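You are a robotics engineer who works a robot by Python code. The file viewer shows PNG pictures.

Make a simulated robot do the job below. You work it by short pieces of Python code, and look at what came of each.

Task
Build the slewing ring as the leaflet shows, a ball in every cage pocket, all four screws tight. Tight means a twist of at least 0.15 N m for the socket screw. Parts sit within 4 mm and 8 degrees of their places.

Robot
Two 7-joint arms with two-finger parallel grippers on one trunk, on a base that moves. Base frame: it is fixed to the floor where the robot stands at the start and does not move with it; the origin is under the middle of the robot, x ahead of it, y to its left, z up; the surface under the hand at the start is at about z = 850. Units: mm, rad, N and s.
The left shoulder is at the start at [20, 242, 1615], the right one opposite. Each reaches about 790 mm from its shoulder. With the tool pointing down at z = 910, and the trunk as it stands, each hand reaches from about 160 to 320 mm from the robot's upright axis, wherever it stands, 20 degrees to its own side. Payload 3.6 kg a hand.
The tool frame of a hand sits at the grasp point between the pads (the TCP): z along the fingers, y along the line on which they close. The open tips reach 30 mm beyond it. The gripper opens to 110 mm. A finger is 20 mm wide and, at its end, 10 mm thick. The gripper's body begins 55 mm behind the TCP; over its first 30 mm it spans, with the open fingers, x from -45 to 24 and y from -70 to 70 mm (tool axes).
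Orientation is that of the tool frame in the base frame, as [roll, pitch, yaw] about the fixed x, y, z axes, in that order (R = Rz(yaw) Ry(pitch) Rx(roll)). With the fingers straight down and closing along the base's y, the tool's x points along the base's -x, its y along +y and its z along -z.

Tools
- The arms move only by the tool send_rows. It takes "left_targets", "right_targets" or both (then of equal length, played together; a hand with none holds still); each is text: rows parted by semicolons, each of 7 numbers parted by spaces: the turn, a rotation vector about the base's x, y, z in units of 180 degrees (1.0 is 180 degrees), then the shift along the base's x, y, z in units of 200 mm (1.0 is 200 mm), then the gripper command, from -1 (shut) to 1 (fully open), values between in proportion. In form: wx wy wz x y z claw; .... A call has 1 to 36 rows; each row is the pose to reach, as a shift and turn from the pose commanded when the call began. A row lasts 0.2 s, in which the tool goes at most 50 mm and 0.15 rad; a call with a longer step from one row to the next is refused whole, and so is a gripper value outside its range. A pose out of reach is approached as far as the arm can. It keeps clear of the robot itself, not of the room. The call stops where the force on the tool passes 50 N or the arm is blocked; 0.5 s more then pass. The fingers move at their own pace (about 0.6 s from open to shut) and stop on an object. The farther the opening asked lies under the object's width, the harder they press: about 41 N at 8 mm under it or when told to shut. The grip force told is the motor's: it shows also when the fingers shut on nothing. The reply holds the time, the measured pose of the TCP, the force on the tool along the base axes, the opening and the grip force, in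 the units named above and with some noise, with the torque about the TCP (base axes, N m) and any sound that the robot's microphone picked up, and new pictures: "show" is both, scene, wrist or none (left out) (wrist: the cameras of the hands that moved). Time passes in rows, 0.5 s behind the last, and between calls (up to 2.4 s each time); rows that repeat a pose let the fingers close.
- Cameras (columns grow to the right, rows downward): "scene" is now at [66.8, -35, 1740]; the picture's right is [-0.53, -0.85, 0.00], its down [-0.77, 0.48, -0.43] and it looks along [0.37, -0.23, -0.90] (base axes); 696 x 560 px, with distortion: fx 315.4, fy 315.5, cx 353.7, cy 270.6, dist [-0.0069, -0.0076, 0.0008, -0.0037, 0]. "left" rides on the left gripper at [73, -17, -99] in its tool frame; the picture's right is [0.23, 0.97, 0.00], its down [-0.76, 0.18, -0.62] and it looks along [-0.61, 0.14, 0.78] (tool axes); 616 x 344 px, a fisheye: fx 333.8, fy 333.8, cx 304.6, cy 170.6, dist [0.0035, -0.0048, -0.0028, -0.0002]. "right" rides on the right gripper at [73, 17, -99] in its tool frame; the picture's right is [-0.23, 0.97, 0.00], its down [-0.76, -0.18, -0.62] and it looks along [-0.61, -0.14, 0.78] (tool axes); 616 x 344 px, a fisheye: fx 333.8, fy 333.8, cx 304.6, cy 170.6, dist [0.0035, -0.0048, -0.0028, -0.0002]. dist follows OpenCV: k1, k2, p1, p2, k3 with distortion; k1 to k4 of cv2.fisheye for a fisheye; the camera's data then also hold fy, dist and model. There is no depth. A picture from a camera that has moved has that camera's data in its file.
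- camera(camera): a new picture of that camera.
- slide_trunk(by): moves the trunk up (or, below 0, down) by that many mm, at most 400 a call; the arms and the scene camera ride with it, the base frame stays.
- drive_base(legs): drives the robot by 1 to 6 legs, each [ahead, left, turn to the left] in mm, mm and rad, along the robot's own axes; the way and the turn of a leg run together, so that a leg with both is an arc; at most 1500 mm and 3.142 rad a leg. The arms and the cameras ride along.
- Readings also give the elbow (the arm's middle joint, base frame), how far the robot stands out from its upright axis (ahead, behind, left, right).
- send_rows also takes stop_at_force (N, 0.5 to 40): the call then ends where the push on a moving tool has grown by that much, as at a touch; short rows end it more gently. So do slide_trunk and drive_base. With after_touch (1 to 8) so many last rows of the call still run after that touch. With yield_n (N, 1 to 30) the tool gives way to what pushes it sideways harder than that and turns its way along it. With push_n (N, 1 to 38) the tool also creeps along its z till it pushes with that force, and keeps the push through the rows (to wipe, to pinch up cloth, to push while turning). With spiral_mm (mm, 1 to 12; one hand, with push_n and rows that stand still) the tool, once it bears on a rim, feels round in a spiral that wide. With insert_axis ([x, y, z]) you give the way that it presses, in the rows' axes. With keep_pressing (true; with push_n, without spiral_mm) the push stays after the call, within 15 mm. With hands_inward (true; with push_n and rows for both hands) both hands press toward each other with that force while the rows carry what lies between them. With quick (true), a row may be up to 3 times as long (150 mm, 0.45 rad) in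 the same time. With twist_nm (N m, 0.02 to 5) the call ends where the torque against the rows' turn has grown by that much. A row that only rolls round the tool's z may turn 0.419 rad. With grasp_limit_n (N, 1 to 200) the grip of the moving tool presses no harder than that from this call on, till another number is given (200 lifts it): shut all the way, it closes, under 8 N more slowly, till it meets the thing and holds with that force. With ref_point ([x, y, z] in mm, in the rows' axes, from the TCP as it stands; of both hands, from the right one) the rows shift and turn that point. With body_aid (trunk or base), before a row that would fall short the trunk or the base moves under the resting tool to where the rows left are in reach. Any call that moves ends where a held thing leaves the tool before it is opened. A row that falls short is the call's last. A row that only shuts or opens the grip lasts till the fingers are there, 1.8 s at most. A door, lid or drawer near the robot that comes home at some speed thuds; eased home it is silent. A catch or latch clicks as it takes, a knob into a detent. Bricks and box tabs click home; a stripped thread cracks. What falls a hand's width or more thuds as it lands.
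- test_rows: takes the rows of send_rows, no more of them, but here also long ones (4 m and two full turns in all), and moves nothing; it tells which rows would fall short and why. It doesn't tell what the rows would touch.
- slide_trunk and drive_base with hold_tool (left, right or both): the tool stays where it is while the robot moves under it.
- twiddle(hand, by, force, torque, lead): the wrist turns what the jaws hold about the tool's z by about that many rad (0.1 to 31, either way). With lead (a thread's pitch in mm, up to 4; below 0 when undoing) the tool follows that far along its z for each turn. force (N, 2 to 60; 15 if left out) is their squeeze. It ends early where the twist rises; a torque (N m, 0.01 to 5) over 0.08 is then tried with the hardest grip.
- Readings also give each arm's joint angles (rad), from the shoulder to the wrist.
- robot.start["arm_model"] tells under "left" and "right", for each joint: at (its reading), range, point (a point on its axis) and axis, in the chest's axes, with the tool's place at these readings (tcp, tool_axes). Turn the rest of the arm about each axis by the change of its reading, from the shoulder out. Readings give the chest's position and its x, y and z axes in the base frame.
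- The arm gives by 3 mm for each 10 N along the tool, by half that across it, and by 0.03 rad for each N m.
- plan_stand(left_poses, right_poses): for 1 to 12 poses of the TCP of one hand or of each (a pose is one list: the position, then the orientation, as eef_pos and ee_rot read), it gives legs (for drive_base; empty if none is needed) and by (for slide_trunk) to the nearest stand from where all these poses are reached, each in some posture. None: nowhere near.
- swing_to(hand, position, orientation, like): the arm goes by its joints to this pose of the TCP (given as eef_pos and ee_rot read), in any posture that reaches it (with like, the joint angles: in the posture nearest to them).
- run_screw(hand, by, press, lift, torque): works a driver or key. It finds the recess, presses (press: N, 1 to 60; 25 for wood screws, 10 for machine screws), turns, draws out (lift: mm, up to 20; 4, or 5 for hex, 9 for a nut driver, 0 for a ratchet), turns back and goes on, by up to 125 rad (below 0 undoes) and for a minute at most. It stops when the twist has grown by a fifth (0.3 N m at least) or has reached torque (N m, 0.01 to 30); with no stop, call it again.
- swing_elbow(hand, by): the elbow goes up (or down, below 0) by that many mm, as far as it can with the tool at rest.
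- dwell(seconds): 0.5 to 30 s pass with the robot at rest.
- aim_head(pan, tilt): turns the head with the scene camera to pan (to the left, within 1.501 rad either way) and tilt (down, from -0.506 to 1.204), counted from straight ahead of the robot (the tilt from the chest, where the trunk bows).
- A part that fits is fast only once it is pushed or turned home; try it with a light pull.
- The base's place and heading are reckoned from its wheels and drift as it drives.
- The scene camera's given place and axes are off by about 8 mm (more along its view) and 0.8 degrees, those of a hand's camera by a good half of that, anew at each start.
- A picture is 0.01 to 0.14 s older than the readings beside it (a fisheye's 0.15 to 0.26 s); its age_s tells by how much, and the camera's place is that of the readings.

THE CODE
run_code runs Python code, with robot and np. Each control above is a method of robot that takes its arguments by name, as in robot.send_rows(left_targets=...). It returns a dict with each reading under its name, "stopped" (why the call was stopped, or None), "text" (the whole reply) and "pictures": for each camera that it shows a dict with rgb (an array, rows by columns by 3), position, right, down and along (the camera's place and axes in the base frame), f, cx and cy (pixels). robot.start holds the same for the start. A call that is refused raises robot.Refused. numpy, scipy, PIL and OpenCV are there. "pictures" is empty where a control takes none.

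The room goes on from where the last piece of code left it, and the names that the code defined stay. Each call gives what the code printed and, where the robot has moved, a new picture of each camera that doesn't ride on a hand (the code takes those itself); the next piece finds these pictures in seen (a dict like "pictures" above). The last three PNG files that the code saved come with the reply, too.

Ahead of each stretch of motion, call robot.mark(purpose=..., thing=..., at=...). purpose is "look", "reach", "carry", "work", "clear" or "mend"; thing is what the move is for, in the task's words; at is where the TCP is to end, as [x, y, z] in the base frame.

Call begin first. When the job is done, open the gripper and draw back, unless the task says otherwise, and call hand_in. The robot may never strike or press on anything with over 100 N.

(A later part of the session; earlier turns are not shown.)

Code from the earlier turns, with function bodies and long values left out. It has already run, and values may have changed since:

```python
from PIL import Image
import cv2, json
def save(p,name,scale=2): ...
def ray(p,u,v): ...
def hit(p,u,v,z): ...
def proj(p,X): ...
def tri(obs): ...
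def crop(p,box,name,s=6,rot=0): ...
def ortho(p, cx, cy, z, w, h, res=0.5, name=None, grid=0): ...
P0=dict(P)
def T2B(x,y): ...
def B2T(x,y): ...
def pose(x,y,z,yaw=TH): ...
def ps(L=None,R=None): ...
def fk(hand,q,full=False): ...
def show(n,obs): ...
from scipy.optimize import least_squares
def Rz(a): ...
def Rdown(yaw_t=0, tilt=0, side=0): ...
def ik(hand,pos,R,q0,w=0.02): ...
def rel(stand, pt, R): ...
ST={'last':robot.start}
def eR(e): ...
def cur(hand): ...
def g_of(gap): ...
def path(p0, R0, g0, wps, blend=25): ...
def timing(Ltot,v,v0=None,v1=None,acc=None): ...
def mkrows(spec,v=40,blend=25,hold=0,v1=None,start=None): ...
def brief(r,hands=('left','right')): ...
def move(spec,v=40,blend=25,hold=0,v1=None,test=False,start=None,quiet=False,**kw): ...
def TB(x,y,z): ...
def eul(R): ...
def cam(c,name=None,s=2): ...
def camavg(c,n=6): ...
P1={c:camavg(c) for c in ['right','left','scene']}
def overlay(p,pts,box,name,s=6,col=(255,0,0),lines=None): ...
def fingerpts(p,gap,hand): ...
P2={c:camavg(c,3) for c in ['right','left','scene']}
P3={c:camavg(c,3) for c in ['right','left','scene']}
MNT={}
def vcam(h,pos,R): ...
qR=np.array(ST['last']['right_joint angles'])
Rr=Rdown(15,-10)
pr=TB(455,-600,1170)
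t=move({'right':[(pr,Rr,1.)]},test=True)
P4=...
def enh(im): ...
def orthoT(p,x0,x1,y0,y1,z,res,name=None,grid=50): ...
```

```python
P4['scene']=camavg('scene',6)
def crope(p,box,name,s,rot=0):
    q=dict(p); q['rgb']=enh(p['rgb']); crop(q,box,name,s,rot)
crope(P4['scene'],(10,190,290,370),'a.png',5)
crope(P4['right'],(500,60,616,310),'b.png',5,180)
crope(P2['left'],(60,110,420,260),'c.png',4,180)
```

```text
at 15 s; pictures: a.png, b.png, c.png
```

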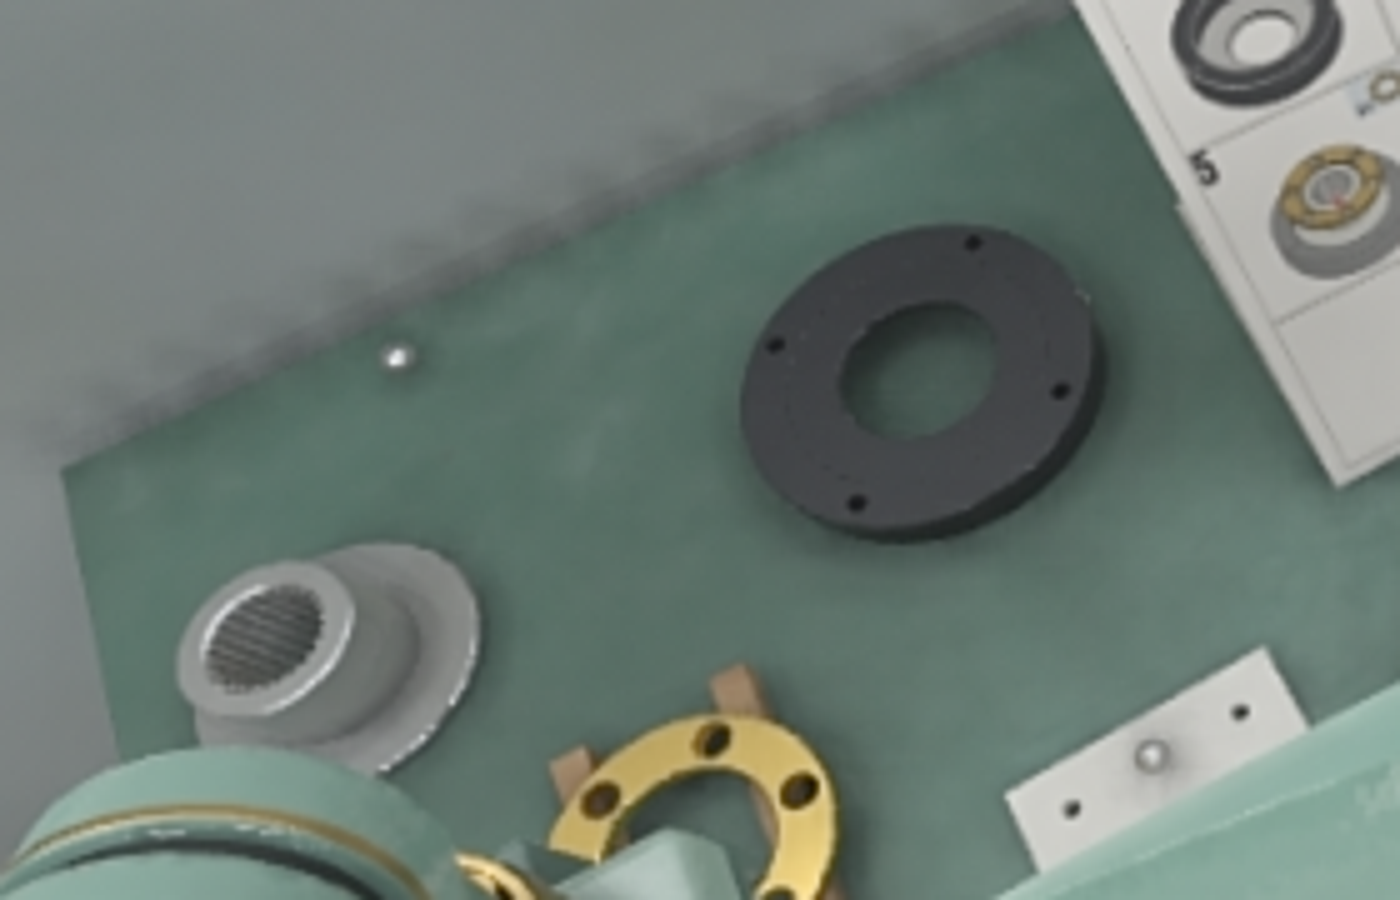

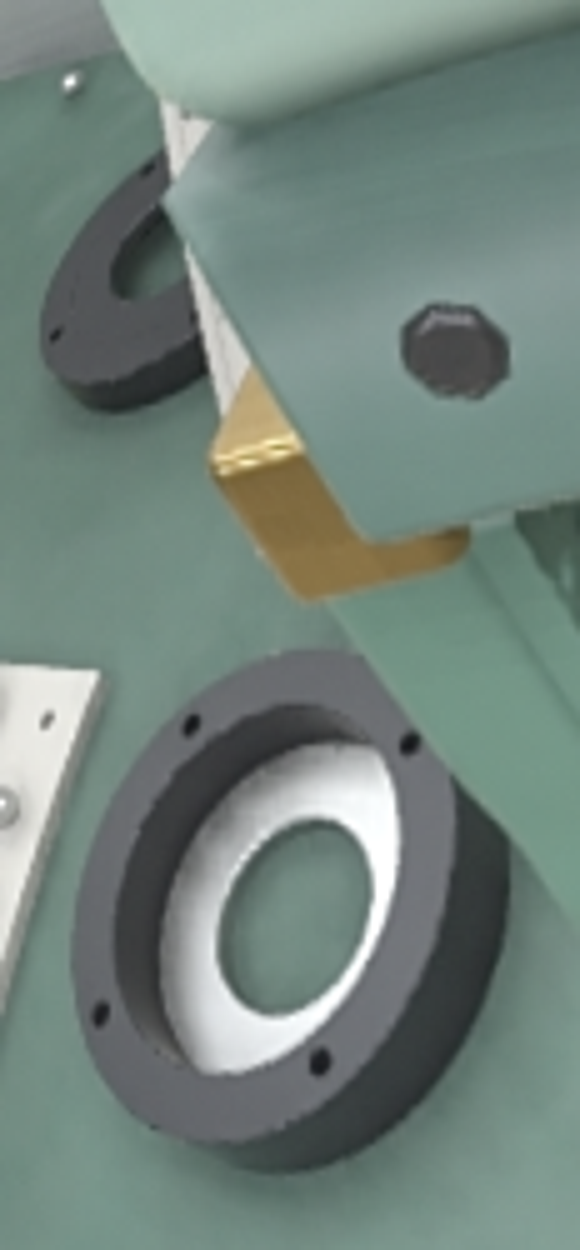

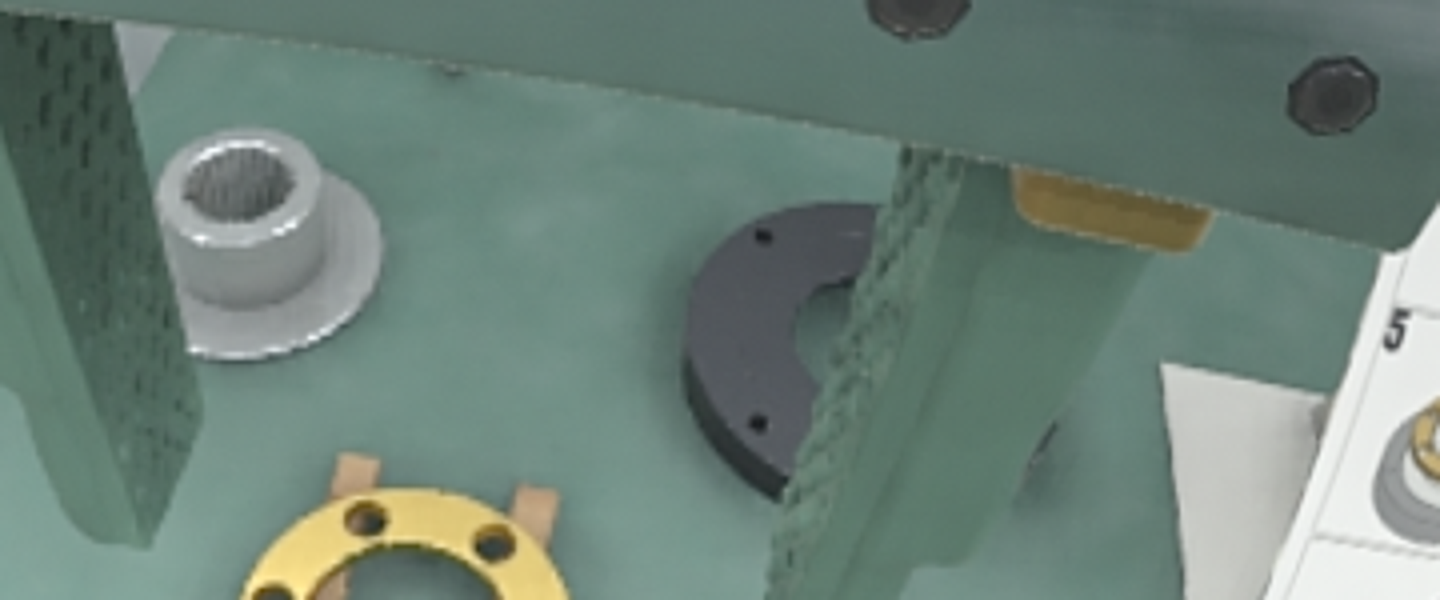

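```python
robot.mark(purpose='reach',thing='cage',at=[526,-49,1014])
r=robot.slide_trunk(by=-150,hold_tool='left'); ST['last']=r; brief(r); print(r['chest axes'],r['stands out'],r['trunk travel left (down, up)'],r['left_elbow'],r['right_elbow'])
P5={c:camavg(c,3) for c in ['right','left','scene']}
save(P5['left'],'left.png'); save(P5['right'],'right.png')
```

```text
left pos [ 528.2  -49.7 1013.7] T [513.3 134. ] rot [-3.137, 0.006, 2.783] F [-0.1, -0.7, 0.5] M [0.01, -0.02, 0.0] gap 65.9 gf 0.1 q [0.791, 0.986, -1.176, 2.484, 1.754, -2.096, 2.086]
right pos [ 221.  -719.1 1053.2] T [ 453.6 -600.1] rot [-3.136, -0.175, 3.053] F [-0.9, -0.3, -0.1] M [0.03, -0.02, -0.01] gap 109.9 gf 0.0 q [-0.524, 2.55, -0.759, 2.105, -0.503, 0.368, 2.248]
t 17.1 stopped None chest [227.1, -159.9, 1318.2] ['left hand out of reach, approached as far as the arm can: row 1']
[[0.9348, -0.3509, -0.0555], [0.3515, 0.9362, 0.0001], [0.0519, -0.0196, 0.9985]] [319.0, 295.0, 556.0, 595.0] [-430.0, 333.0] [545.2, 238.5, 1183.4] [238.1, -625.9, 1513.5]
at 17 s; pictures: scene, left.png, right.png
```

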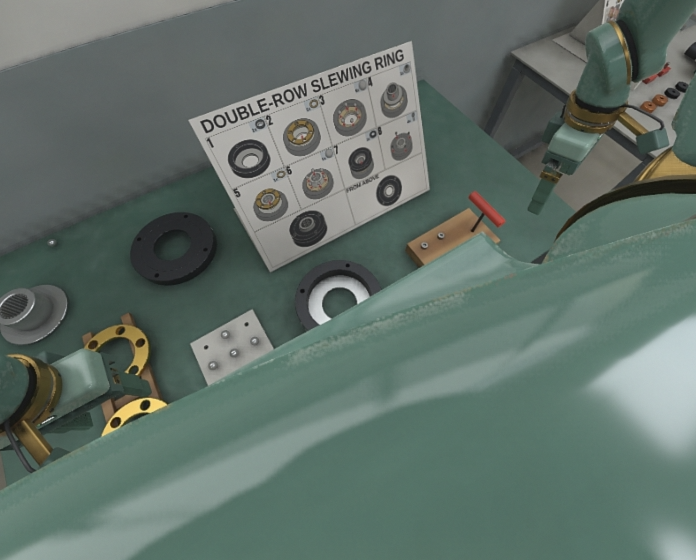

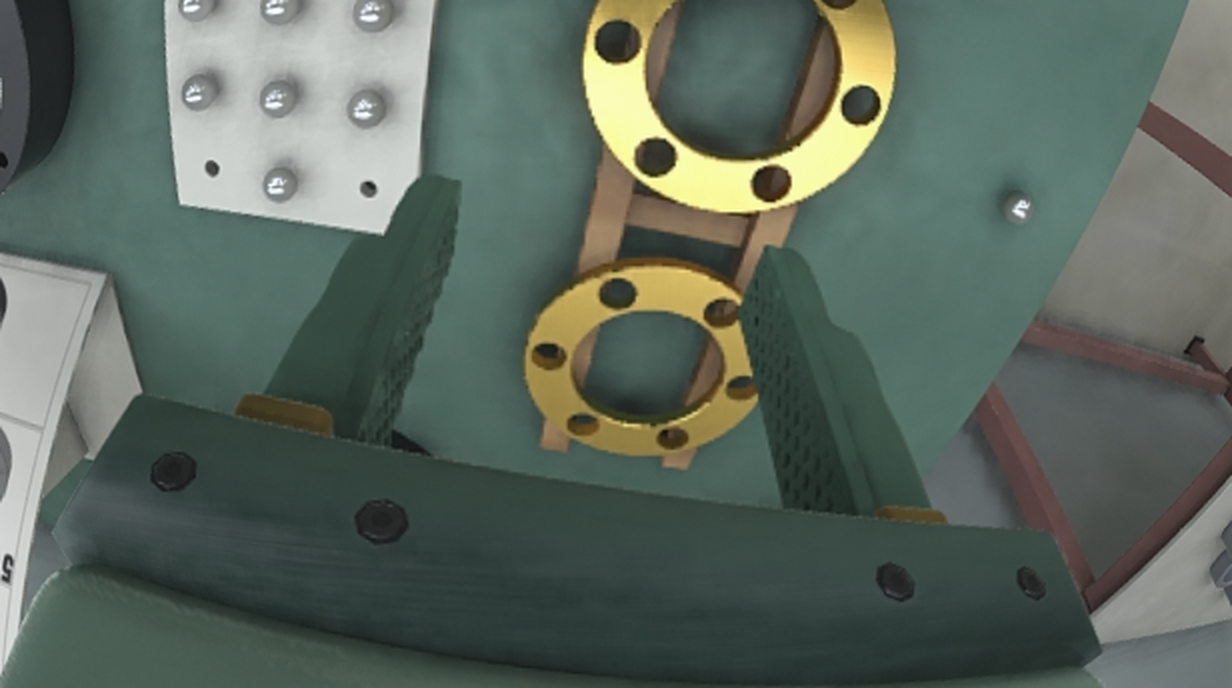

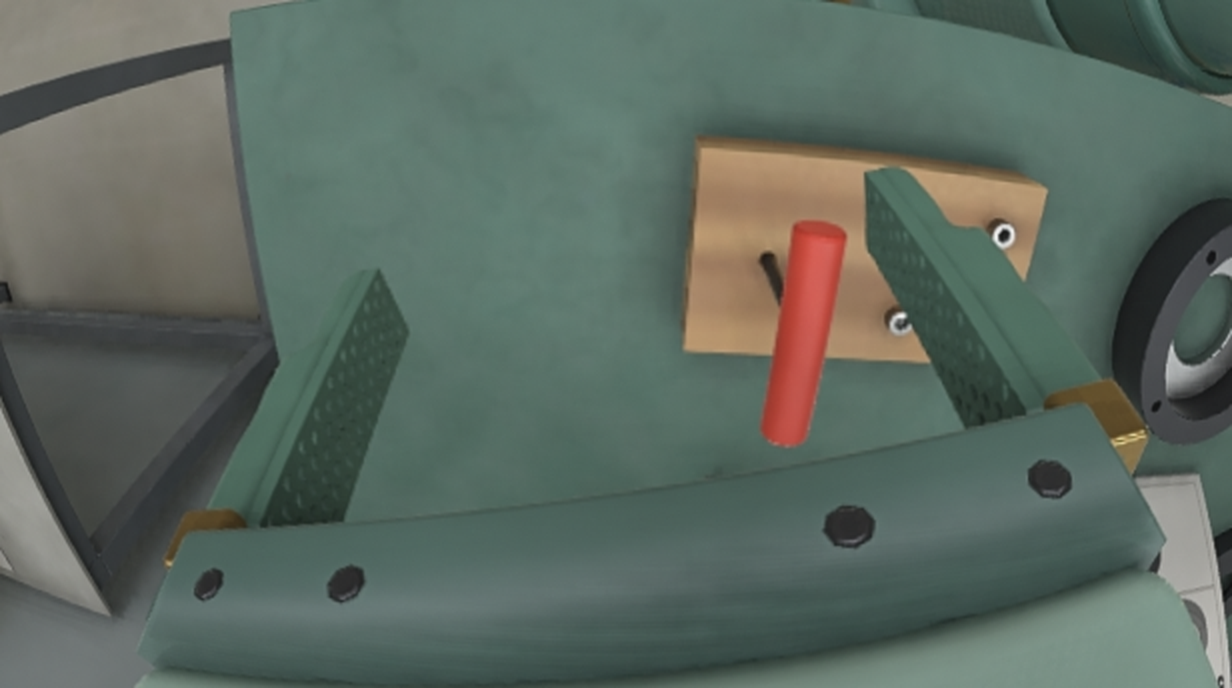

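```python
from scipy.ndimage import map_coordinates, gaussian_filter1d
def samp(p,X):
    uv=proj(p,X); H,W=p['rgb'].shape[:2]
    out=np.stack([map_coordinates(p['rgb'][:,:,c].astype(float),[uv[:,1],uv[:,0]],order=1,mode='nearest') for c in range(3)],1)
    ok=(uv[:,0]>=0.5)&(uv[:,0]<W-1.5)&(uv[:,1]>=0.5)&(uv[:,1]<H-1.5)
    return out,ok
def circfit(xy,w=None,r=None,c0=None,scale=0.3):
    c0=xy.mean(0) if c0 is None else c0
    if r is None:
        f=lambda a: np.linalg.norm(xy-a[:2],axis=1)-a[2]; a0=np.r_[c0,np.linalg.norm(xy-c0,axis=1).mean()]
    else:
        f=lambda a: np.linalg.norm(xy-a[:2],axis=1)-r; a0=np.array(c0,float)
    s=least_squares(f,a0,loss='cauchy',f_scale=scale); return s.x[:2],(s.x[2] if r is None else r),f(s.x)
def findcirc(p,C,r,sphere=False,win=None,its=3,angs=None,mode='grad',fixr=False,sign=0,chan=None):
    C=np.array(C,float)
    if sphere:
        d=C-p['position']; d/=np.linalg.norm(d); e1=np.cross(d,[0.3,0.9,0.1]); e1/=np.linalg.norm(e1); e2=np.cross(d,e1)
    else: e1=np.array([1.,0,0]); e2=np.array([0,1.,0])
    mmpp=np.linalg.norm(C-p['position'])/p['f']
    win=win or min(0.6*r,4)
    A=np.radians(np.arange(0,360,7.5) if angs is None else angs); rr=r
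    for it in range(its):
        w=win if it==0 else max(win*0.6,min(win,2*mmpp))
        t=np.linspace(-w,w,41)+rr; dt=t[1]-t[0]
        dirs=np.outer(np.cos(A),e1)+np.outer(np.sin(A),e2)
        X=C+dirs[:,None,:]*t[None,:,None]
        v,ok=samp(p,X.reshape(-1,3)); v=v.reshape(len(A),41,3); ok=ok.reshape(len(A),41).all(1)
        if chan is not None: v=(v@np.array(chan,float))[:,:,None]
        g=gaussian_filter1d(v,max(0.5*mmpp/dt,0.7),axis=1,order=1,mode='nearest')
        G=np.linalg.norm(g,axis=2) if sign==0 else sign*g.mean(2)
        j=G[:,2:-2].argmax(1)+2; i=np.arange(len(A))
        den=G[i,j-1]-2*G[i,j]+G[i,j+1]; off=np.clip(0.5*(G[i,j-1]-G[i,j+1])/np.where(np.abs(den)>1e-9,den,-1),-1,1)
        rad=t[j]+off*dt; ok&=(j>2)&(j<38)
        if ok.sum()<max(6,len(A)*0.3): return None
        xy=np.stack([np.cos(A),np.sin(A)],1)[ok]*rad[ok,None]
        c,rr,res=circfit(xy,r=r if fixr else None,c0=np.zeros(2),scale=0.35*mmpp)
        if abs(rr-r)>win: return None
        C=C+c[0]*e1+c[1]*e2
    return dict(C=C,r=rr,uv=proj(p,C)[0],inl=float((np.abs(res)<0.6*mmpp).sum()/len(A)),mmpp=mmpp)
def findblob(p,C,r,sphere=False,search=8,kind='dark'):
    # coarse search of a disc, then edge fit
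    C=np.array(C,float)
    if sphere:
        d=C-p['position']; d/=np.linalg.norm(d); e1=np.cross(d,[0.3,0.9,0.1]); e1/=np.linalg.norm(e1); e2=np.cross(d,e1)
    else: e1=np.array([1.,0,0]); e2=np.array([0,1.,0])
    res=0.4; n=int((search+r*1.5)/res); a=np.arange(-n,n+1)*res; U,V=np.meshgrid(a,a)
    v,ok=samp(p,C+U.ravel()[:,None]*e1+V.ravel()[:,None]*e2)
    if not ok.reshape(U.shape)[n,n]: return None
    v=v.reshape(U.shape+(3,)).astype(np.float32)
    m=int(r*1.4/res); b=np.arange(-m,m+1)*res; rr=np.hypot(*np.meshgrid(b,b))
    ki=((rr<r*0.85)&(rr>(r*0.5 if kind=='tray' else 0))).astype(np.float32); ko=((rr>r*1.1)&(rr<r*1.35)).astype(np.float32); K=ki/ki.sum()-ko/ko.sum()
    im={'dark':-v.mean(2),'tray':-v.mean(2),'ball':v[:,:,0]+v[:,:,2]-1.7*v[:,:,1]}[kind]
    sc=cv2.filter2D(im,-1,K); sc[np.hypot(U,V)>search]=-1e9
    i=np.unravel_index(sc.argmax(),sc.shape); C2=C+U[i]*e1+V[i]*e2
    if kind=='ball': o=findcirc(p,C2,r,sphere,win=0.3*r,sign=-1,chan=[1,-1.6,1])
    else: o=findcirc(p,C2,r,sphere,win=0.35*r,sign=1)
    if o: o['score']=float(sc[i])
    return o
# first landmark guesses (table frame)
LM={}
for i,a in enumerate(range(30,390,60)):
    a=np.radians(a)
    LM['cA%d'%i]=(TB(497+47.5*np.cos(a),180+47.5*np.sin(a),876),8,'dark')
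    LM['cB%d'%i]=(TB(644+47.5*np.cos(a),181+47.5*np.sin(a),876),8,'dark')
for i,(sx,sy) in enumerate([(1,1),(-1,1),(-1,-1),(1,-1)]):
    LM['h%d'%i]=(TB(523+50*sx,-205+50*sy,892),4,'dark')
    LM['th%d'%i]=(TB(522+60*sx,1+40*sy,858),3.7,'dark')
    LM['cap%d'%i]=(TB(808+50*sx,30+50*sy,875),4,'dark')
for i,(a,b) in enumerate([(-60,0),(-20,-40),(-20,0),(-20,40),(20,-40),(20,0),(20,40),(60,0)]):
    LM['b%d'%i]=(TB(522+a,1+b,864),7.5,'tray')
LM['bA']=(TB(403,281,857.5),7.5,'ball'); LM['bB']=(TB(518,335,857.5),7.5,'ball'); LM['bF']=(TB(975,245,857.5),7.5,'ball')
IM={'L0':(P0['left'],'left',0),'R0':(P0['right'],'right',0),'S1':(P1['scene'],'scene',0),'L1':(P1['left'],'left',0),'R1':(P1['right'],'right',0),
    'L2':(P2['left'],'left',1),'S2':(P2['scene'],'scene',1),'L3':(P3['left'],'left',1),'S4':(P4['scene'],'scene',1),'R4':(P4['right'],'right',1),'L5':(P5['left'],'left',1),'S5':(P5['scene'],'scene',1),'R5':(P5['right'],'right',1)}
def detect(p,names=None,search=10,minin=0.6):
    out={}
    for n,(X,r,k) in LM.items():
        if names and n not in names: continue
        o=findblob(p,X,r,sphere=k!='dark',search=search,kind=k)
        if o and o['inl']>=minin and abs(o['r']-r)<0.18*r+0.3*o['mmpp'] and o['score']>(12 if k!='ball' else 8): out[n]=o
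    return out
OBS={}
def drawobs(keys,name,s=2):
    ims=[]
    for k in keys:
        p=IM[k][0]; im=cv2.resize(np.clip(p['rgb'],0,255).astype(np.uint8),None,fx=s,fy=s,interpolation=cv2.INTER_CUBIC)
        for n,uv in OBS[k].items():
            c=(int(round((uv[0]+.5)*s-.5)),int(round((uv[1]+.5)*s-.5))); cv2.drawMarker(im,c,(255,0,0),cv2.MARKER_CROSS,7,1); cv2.putText(im,n,(c[0]+6,c[1]-6),0,0.35,(0,255,255),1)
        ims.append(im[:int(250*s)] if IM[k][1]!='scene' else im[int(140*s):int(420*s),:616*s])
    Image.fromarray(np.vstack(ims)).save(name)
for k,(p,h,st) in IM.items():
    d=detect(p,search=14 if h!='scene' else 20); OBS[k]={n:o['uv'] for n,o in d.items()}
    print(k,{n:(round(o['r'],1),round(o['inl'],2)) for n,o in d.items()})
drawobs(['L0','R0','L1'],'a.png'); drawobs(['L2','L3','R4'],'b.png'); drawobs(['S1','S5'],'c.png')
```

```text
L0 {'cA0': (np.float64(8.2), 0.96), 'cB0': (np.float64(8.0), 0.96), 'cA1': (np.float64(8.1), 0.98), 'cB1': (np.float64(7.8), 1.0), 'cA2': (np.float64(7.9), 1.0), 'cB2': (np.float64(8.0), 0.98), 'cA3': (np.float64(8.0), 1.0), 'cB3': (np.float64(8.2), 1.0), 'cA4': (np.float64(8.2), 1.0), 'cB4': (np.float64(8.0), 1.0), 'cA5': (np.float64(7.9), 0.96), 'cB5': (np.float64(7.8), 1.0), 'h0': (np.float64(4.2), 1.0), 'th0': (np.float64(4.8), 0.88), 'h1': (np.float64(4.2), 1.0), 'th1': (np.float64(3.6), 1.0), 'cap1': (np.float64(4.0), 1.0), 'th2': (np.float64(3.8), 1.0), 'h3': (np.float64(4.1), 1.0), 'th3': (np.float64(3.5), 1.0), 'b0': (np.float64(7.9), 1.0), 'b1': (np.float64(8.0), 1.0), 'b2': (np.float64(8.0), 1.0), 'b3': (np.float64(8.0), 1.0), 'b4': (np.float64(8.1), 1.0)}
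R0 {'cA0': (np.float64(8.0), 1.0), 'cA1': (np.float64(8.2), 1.0), 'cA2': (np.float64(8.2), 1.0), 'cA3': (np.float64(8.1), 1.0), 'cA4': (np.float64(8.1), 1.0), 'cA5': (np.float64(8.0), 1.0), 'cB5': (np.float64(6.8), 0.75), 'h0': (np.float64(4.1), 1.0), 'th0': (np.float64(3.6), 1.0), 'h1': (np.float64(4.2), 1.0), 'th1': (np.float64(3.8), 1.0), 'h2': (np.float64(4.1), 1.0), 'th2': (np.float64(3.7), 1.0), 'h3': (np.float64(4.0), 1.0), 'th3': (np.float64(3.7), 1.0), 'b0': (np.float64(8.1), 1.0), 'b1': (np.float64(8.0), 1.0), 'b2': (np.float64(7.4), 0.62), 'b3': (np.float64(5.9), 0.6), 'b4': (np.float64(7.9), 1.0), 'b5': (np.float64(8.0), 1.0), 'b6': (np.float64(8.6), 0.6), 'b7': (np.float64(7.9), 1.0), 'bB': (np.float64(5.7), 1.0)}
S1 {'cA0': (np.float64(7.4), 1.0), 'cB0': (np.float64(7.5), 1.0), 'cA1': (np.float64(7.6), 1.0), 'cB1': (np.float64(7.6), 1.0), 'cA2': (np.float64(7.4), 1.0), 'cB2': (np.float64(7.8), 1.0), 'cA3': (np.float64(7.5), 1.0), 'cB3': (np.float64(7.8), 1.0), 'cA4': (np.float64(7.3), 1.0), 'cB4': (np.float64(7.4), 1.0), 'cA5': (np.float64(7.5), 1.0), 'cB5': (np.float64(7.1), 1.0), 'h0': (np.float64(4.0), 1.0), 'th0': (np.float64(3.5), 0.98), 'h1': (np.float64(3.9), 1.0), 'th1': (np.float64(3.4), 1.0), 'cap1': (np.float64(4.0), 1.0), 'h2': (np.float64(4.5), 0.85), 'th2': (np.float64(3.8), 1.0), 'h3': (np.float64(4.0), 1.0), 'th3': (np.float64(3.8), 0.81), 'b1': (np.float64(5.9), 0.96), 'b2': (np.float64(6.1), 0.9), 'b3': (np.float64(6.3), 0.96), 'b4': (np.float64(6.8), 0.96), 'b5': (np.float64(8.3), 1.0), 'b6': (np.float64(6.4), 0.9), 'bA': (np.float64(5.4), 1.0), 'bF': (np.float64(5.7), 1.0)}
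L1 {'cA3': (np.float64(8.1), 1.0), 'cB3': (np.float64(7.9), 1.0), 'cA4': (np.float64(8.0), 0.98), 'cB4': (np.float64(8.2), 1.0), 'cA5': (np.float64(8.0), 1.0), 'cB5': (np.float64(7.2), 0.77), 'th0': (np.float64(3.4), 1.0), 'th1': (np.float64(3.7), 1.0), 'th2': (np.float64(3.7), 1.0), 'th3': (np.float64(3.6), 1.0), 'b0': (np.float64(8.2), 1.0), 'b1': (np.float64(8.3), 1.0), 'b2': (np.float64(8.2), 1.0), 'b3': (np.float64(8.2), 1.0), 'b4': (np.float64(7.4), 0.79), 'b5': (np.float64(8.4), 1.0), 'b6': (np.float64(8.2), 1.0), 'b7': (np.float64(8.0), 1.0)}
R1 {'cB0': (np.float64(7.8), 1.0), 'cB1': (np.float64(8.0), 1.0), 'cB2': (np.float64(8.2), 1.0), 'cB3': (np.float64(8.0), 1.0), 'cB4': (np.float64(7.8), 0.98), 'cB5': (np.float64(8.2), 0.98), 'cap1': (np.float64(3.7), 1.0), 'cap2': (np.float64(3.9), 1.0)}
L2 {'cA0': (np.float64(8.0), 1.0), 'cB0': (np.float64(8.1), 0.98), 'cA1': (np.float64(8.2), 0.9), 'cB1': (np.float64(8.0), 1.0), 'cB2': (np.float64(8.1), 1.0), 'cB3': (np.float64(8.0), 1.0), 'cB4': (np.float64(8.2), 1.0), 'cA5': (np.float64(8.1), 1.0), 'cB5': (np.float64(8.1), 1.0), 'h0': (np.float64(4.1), 1.0), 'th0': (np.float64(3.9), 1.0), 'cap0': (np.float64(4.0), 1.0), 'cap1': (np.float64(3.9), 1.0), 'h3': (np.float64(4.1), 1.0), 'th3': (np.float64(3.8), 1.0), 'b5': (np.float64(8.2), 0.75), 'b6': (np.float64(8.0), 1.0), 'b7': (np.float64(8.0), 1.0)}
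S2 {'cB0': (np.float64(7.8), 1.0), 'cB1': (np.float64(7.8), 0.65), 'cB4': (np.float64(7.9), 1.0), 'cB5': (np.float64(7.6), 1.0), 'cap1': (np.float64(4.0), 1.0), 'cap2': (np.float64(3.8), 1.0), 'bF': (np.float64(5.8), 1.0)}
L3 {'cA0': (np.float64(8.3), 1.0), 'cB0': (np.float64(8.4), 1.0), 'cA1': (np.float64(8.3), 1.0), 'cB1': (np.float64(8.2), 0.77), 'cB2': (np.float64(8.4), 0.83), 'cB3': (np.float64(8.2), 1.0), 'cA4': (np.float64(8.4), 1.0), 'cB4': (np.float64(8.4), 0.94), 'cA5': (np.float64(8.3), 1.0), 'cB5': (np.float64(8.4), 0.98), 'th0': (np.float64(4.0), 1.0), 'th3': (np.float64(4.0), 1.0), 'b6': (np.float64(6.6), 0.62), 'b7': (np.float64(6.2), 0.65)}
S4 {'cB0': (np.float64(8.1), 1.0), 'cB1': (np.float64(8.8), 0.77), 'cB2': (np.float64(8.7), 0.69), 'cB3': (np.float64(7.7), 0.65), 'cB4': (np.float64(8.1), 1.0), 'cB5': (np.float64(8.0), 1.0), 'h0': (np.float64(4.0), 1.0), 'th0': (np.float64(3.6), 1.0), 'cap1': (np.float64(4.0), 1.0), 'cap2': (np.float64(4.1), 1.0), 'h3': (np.float64(4.0), 1.0), 'th3': (np.float64(3.6), 1.0), 'b7': (np.float64(8.1), 1.0), 'bF': (np.float64(5.5), 1.0)}
R4 {'h0': (np.float64(4.0), 1.0), 'h1': (np.float64(4.0), 1.0), 'cap1': (np.float64(3.7), 1.0), 'h2': (np.float64(4.1), 1.0), 'cap2': (np.float64(3.6), 0.98), 'h3': (np.float64(4.1), 1.0), 'th3': (np.float64(3.8), 1.0), 'bF': (np.float64(5.4), 1.0)}
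L5 {'cA0': (np.float64(8.3), 1.0), 'cB0': (np.float64(8.4), 0.9), 'cA1': (np.float64(8.3), 1.0), 'cB1': (np.float64(8.2), 0.88), 'cB2': (np.float64(8.1), 0.9), 'cB3': (np.float64(8.3), 1.0), 'cA4': (np.float64(8.3), 1.0), 'cB4': (np.float64(8.3), 1.0), 'cA5': (np.float64(8.2), 1.0), 'cB5': (np.float64(8.3), 0.98), 'th0': (np.float64(4.0), 1.0), 'th3': (np.float64(4.0), 1.0), 'b7': (np.float64(8.1), 1.0)}
S5 {'cA0': (np.float64(8.2), 1.0), 'cB0': (np.float64(8.2), 1.0), 'cB2': (np.float64(8.3), 0.79), 'cB3': (np.float64(7.9), 1.0), 'cB4': (np.float64(8.2), 1.0), 'cA5': (np.float64(8.2), 1.0), 'cB5': (np.float64(8.1), 1.0), 'h0': (np.float64(4.3), 1.0), 'th0': (np.float64(3.7), 1.0), 'cap0': (np.float64(4.2), 1.0), 'h1': (np.float64(3.8), 1.0), 'cap1': (np.float64(4.1), 1.0), 'cap2': (np.float64(4.0), 1.0), 'h3': (np.float64(3.7), 1.0), 'th3': (np.float64(3.6), 1.0), 'cap3': (np.float64(4.2), 1.0), 'b1': (np.float64(6.5), 0.79), 'b4': (np.float64(9.2), 0.71), 'b5': (np.float64(8.3), 1.0), 'b6': (np.float64(8.3), 0.98), 'b7': (np.float64(6.9), 0.94), 'bF': (np.float64(6.4), 1.0)}
R5 {'cap0': (np.float64(3.8), 0.85), 'h2': (np.float64(4.3), 1.0), 'cap2': (np.float64(3.7), 0.83), 'h3': (np.float64(4.1), 1.0)}
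at 17 s; pictures: a.png, b.png, c.png
```

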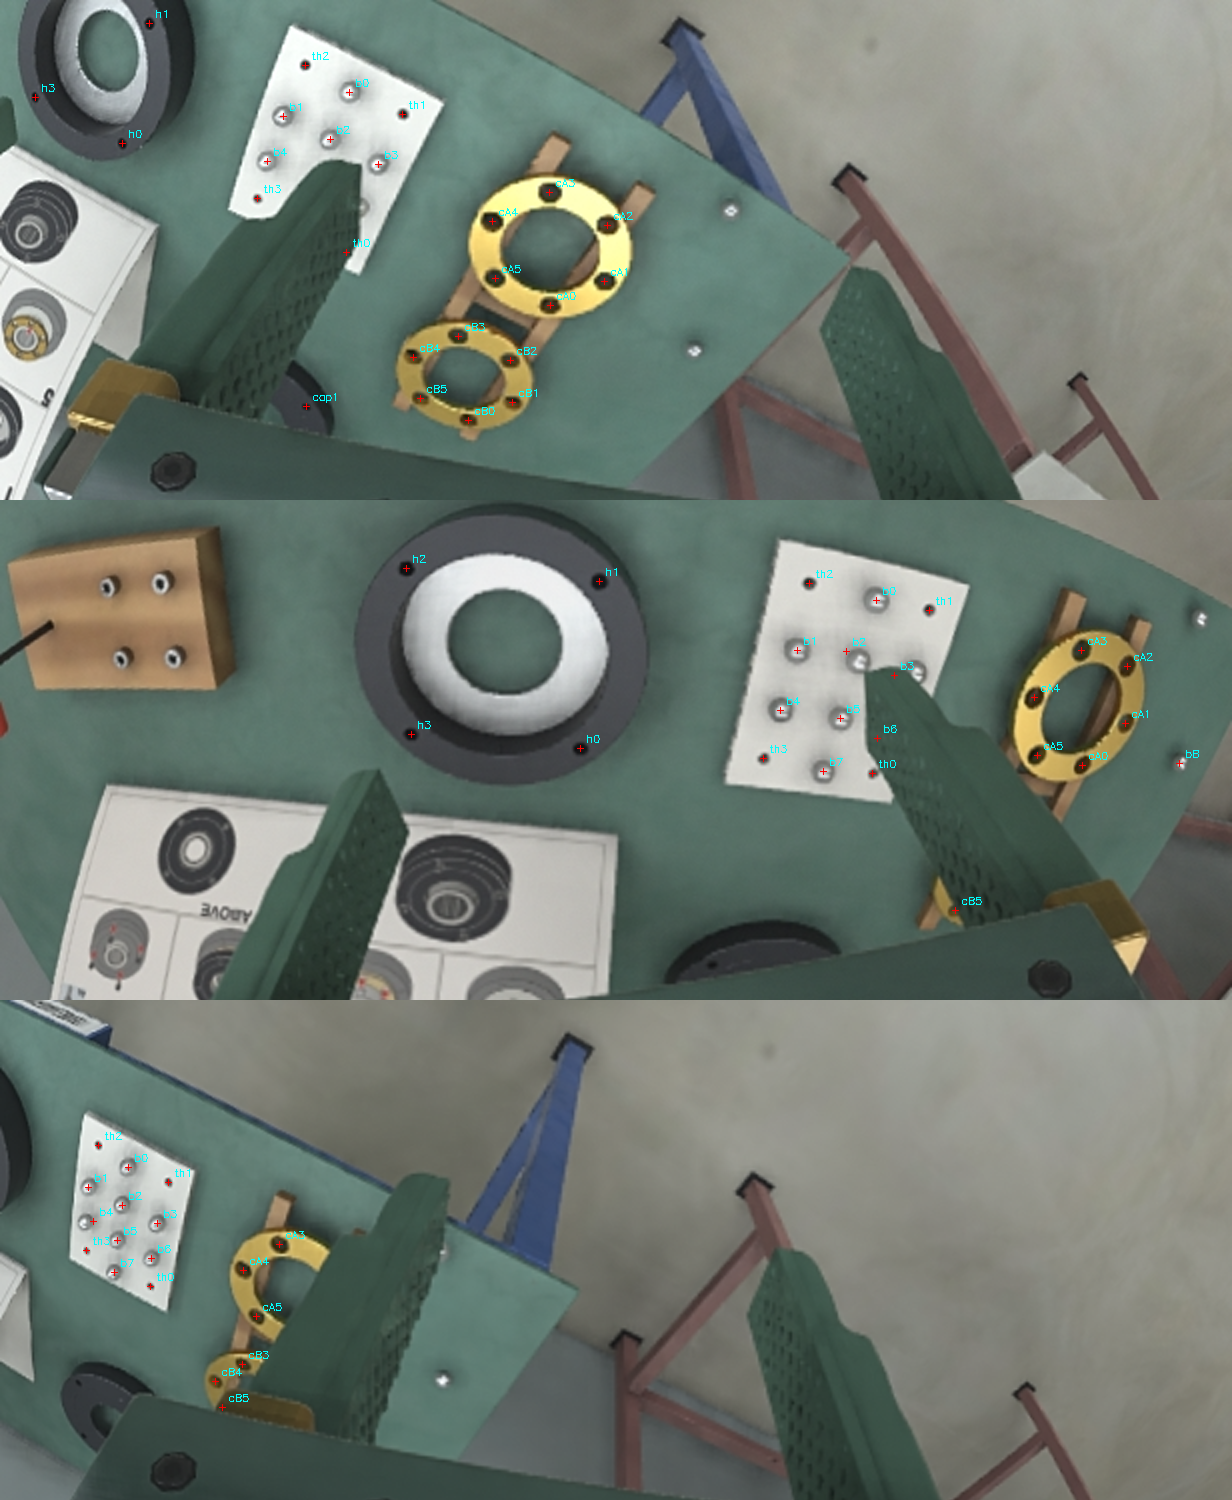

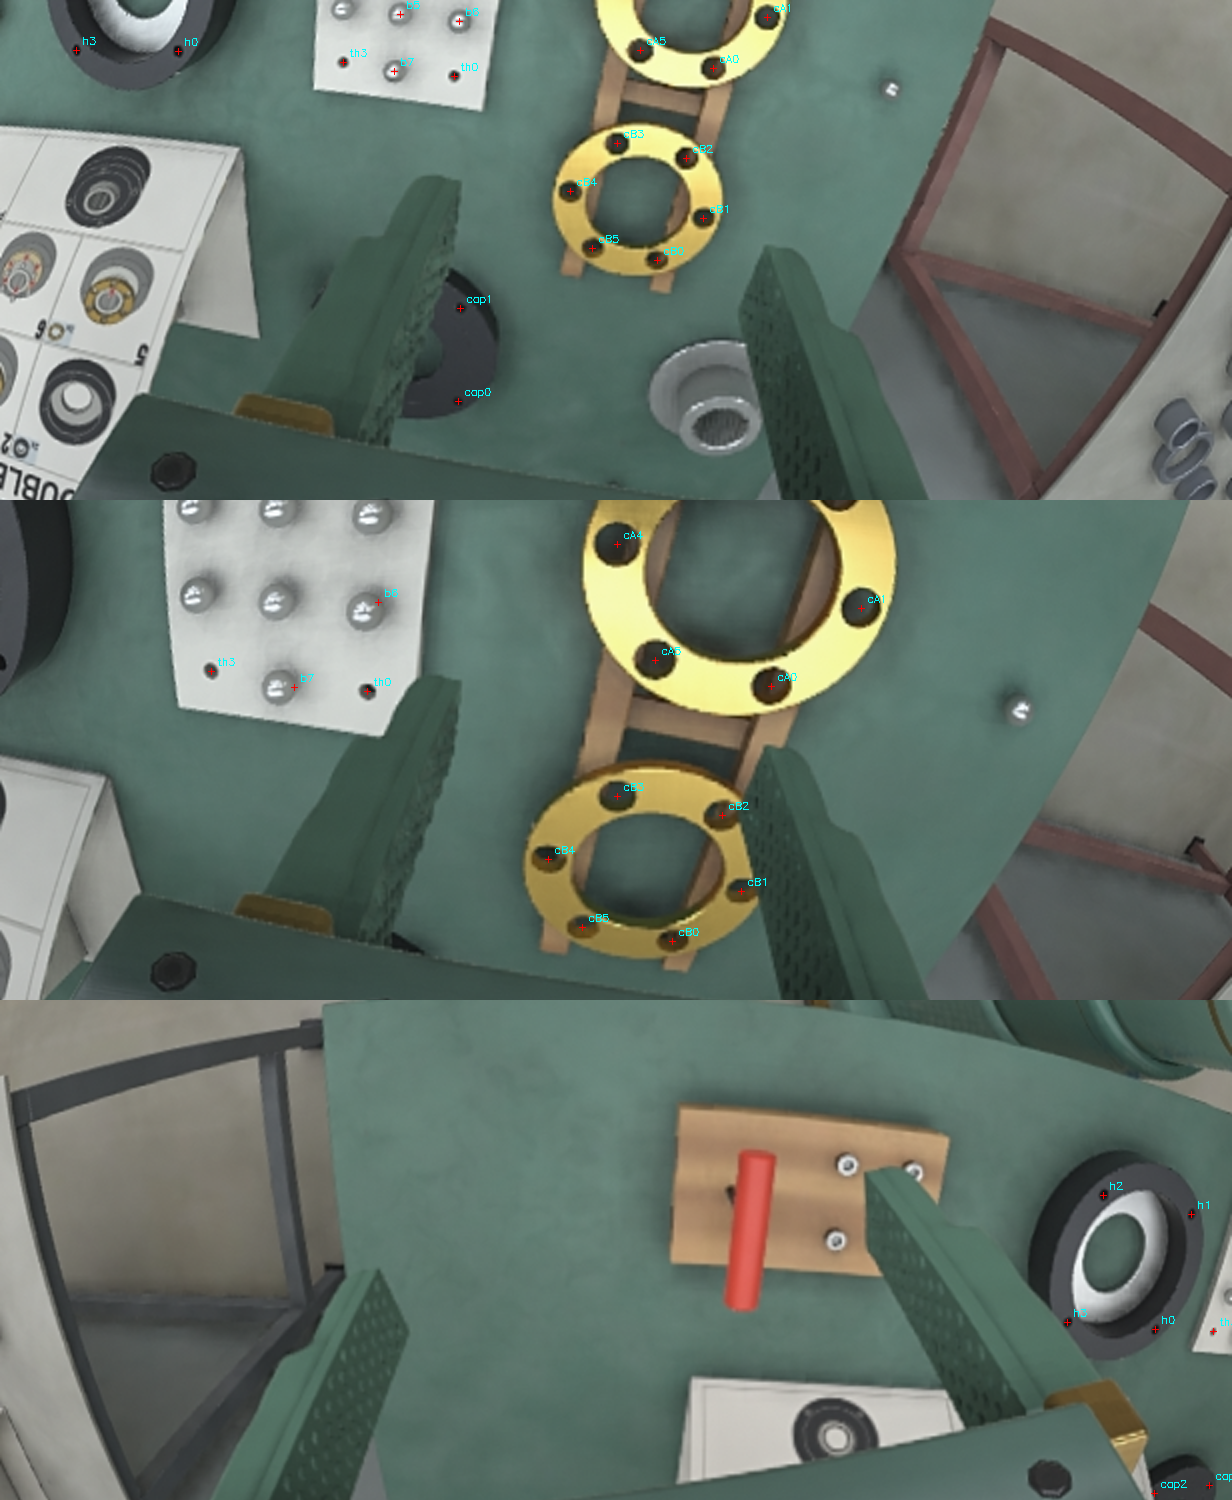

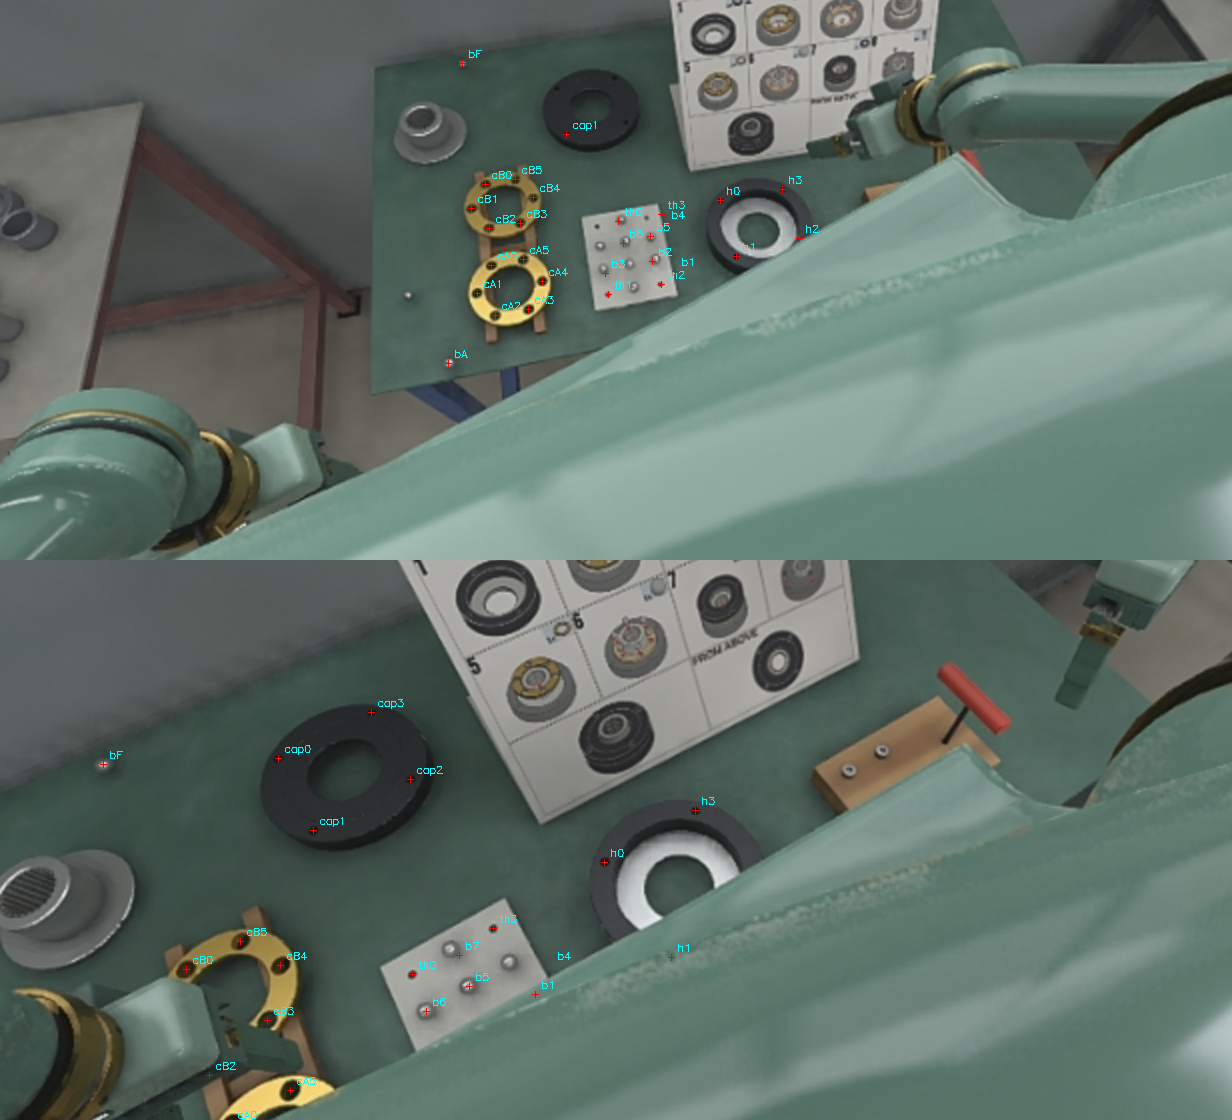

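```python
def gridcrop(p,box,s):
    im=np.array(Image.fromarray(enh(p['rgb'])).crop(box).resize(((box[2]-box[0])*s,(box[3]-box[1])*s),Image.BICUBIC))
    for u in range(box[0],box[2]):
        if u%5==0:
            x=int((u-box[0]+.5)*s); cv2.line(im,(x,0),(x,6),(255,0,0),1)
            if u%10==0: cv2.putText(im,str(u),(x-12,18),0,0.4,(255,255,0),1)
            for v in range(box[1],box[3]):
                if v%5==0: im[int((v-box[1]+.5)*s),x]=(255,0,0)
    for v in range(box[1],box[3]):
        if v%10==0: cv2.putText(im,str(v),(2,int((v-box[1]+.5)*s)+4),0,0.4,(255,255,0),1)
    return im
def stack(ims,name):
    h=max(i.shape[0] for i in ims); Image.fromarray(np.hstack([np.pad(i,((0,h-i.shape[0]),(0,4),(0,0))) for i in ims])).save(name)
stack([gridcrop(P5['left'],(200,75,250,150),10),gridcrop(P5['left'],(355,110,405,185),10),gridcrop(P5['left'],(485,80,535,130),10)],'a.png')
stack([gridcrop(P0['left'],(150,70,200,145),10),gridcrop(P0['left'],(400,120,450,195),10),gridcrop(P5['left'],(160,30,210,80),10)],'b.png')
stack([gridcrop(P4['right'],(165,120,215,195),10),gridcrop(P4['right'],(420,70,470,145),10)],'c.png')
```

```text
at 17 s; pictures: a.png, b.png, c.png
```

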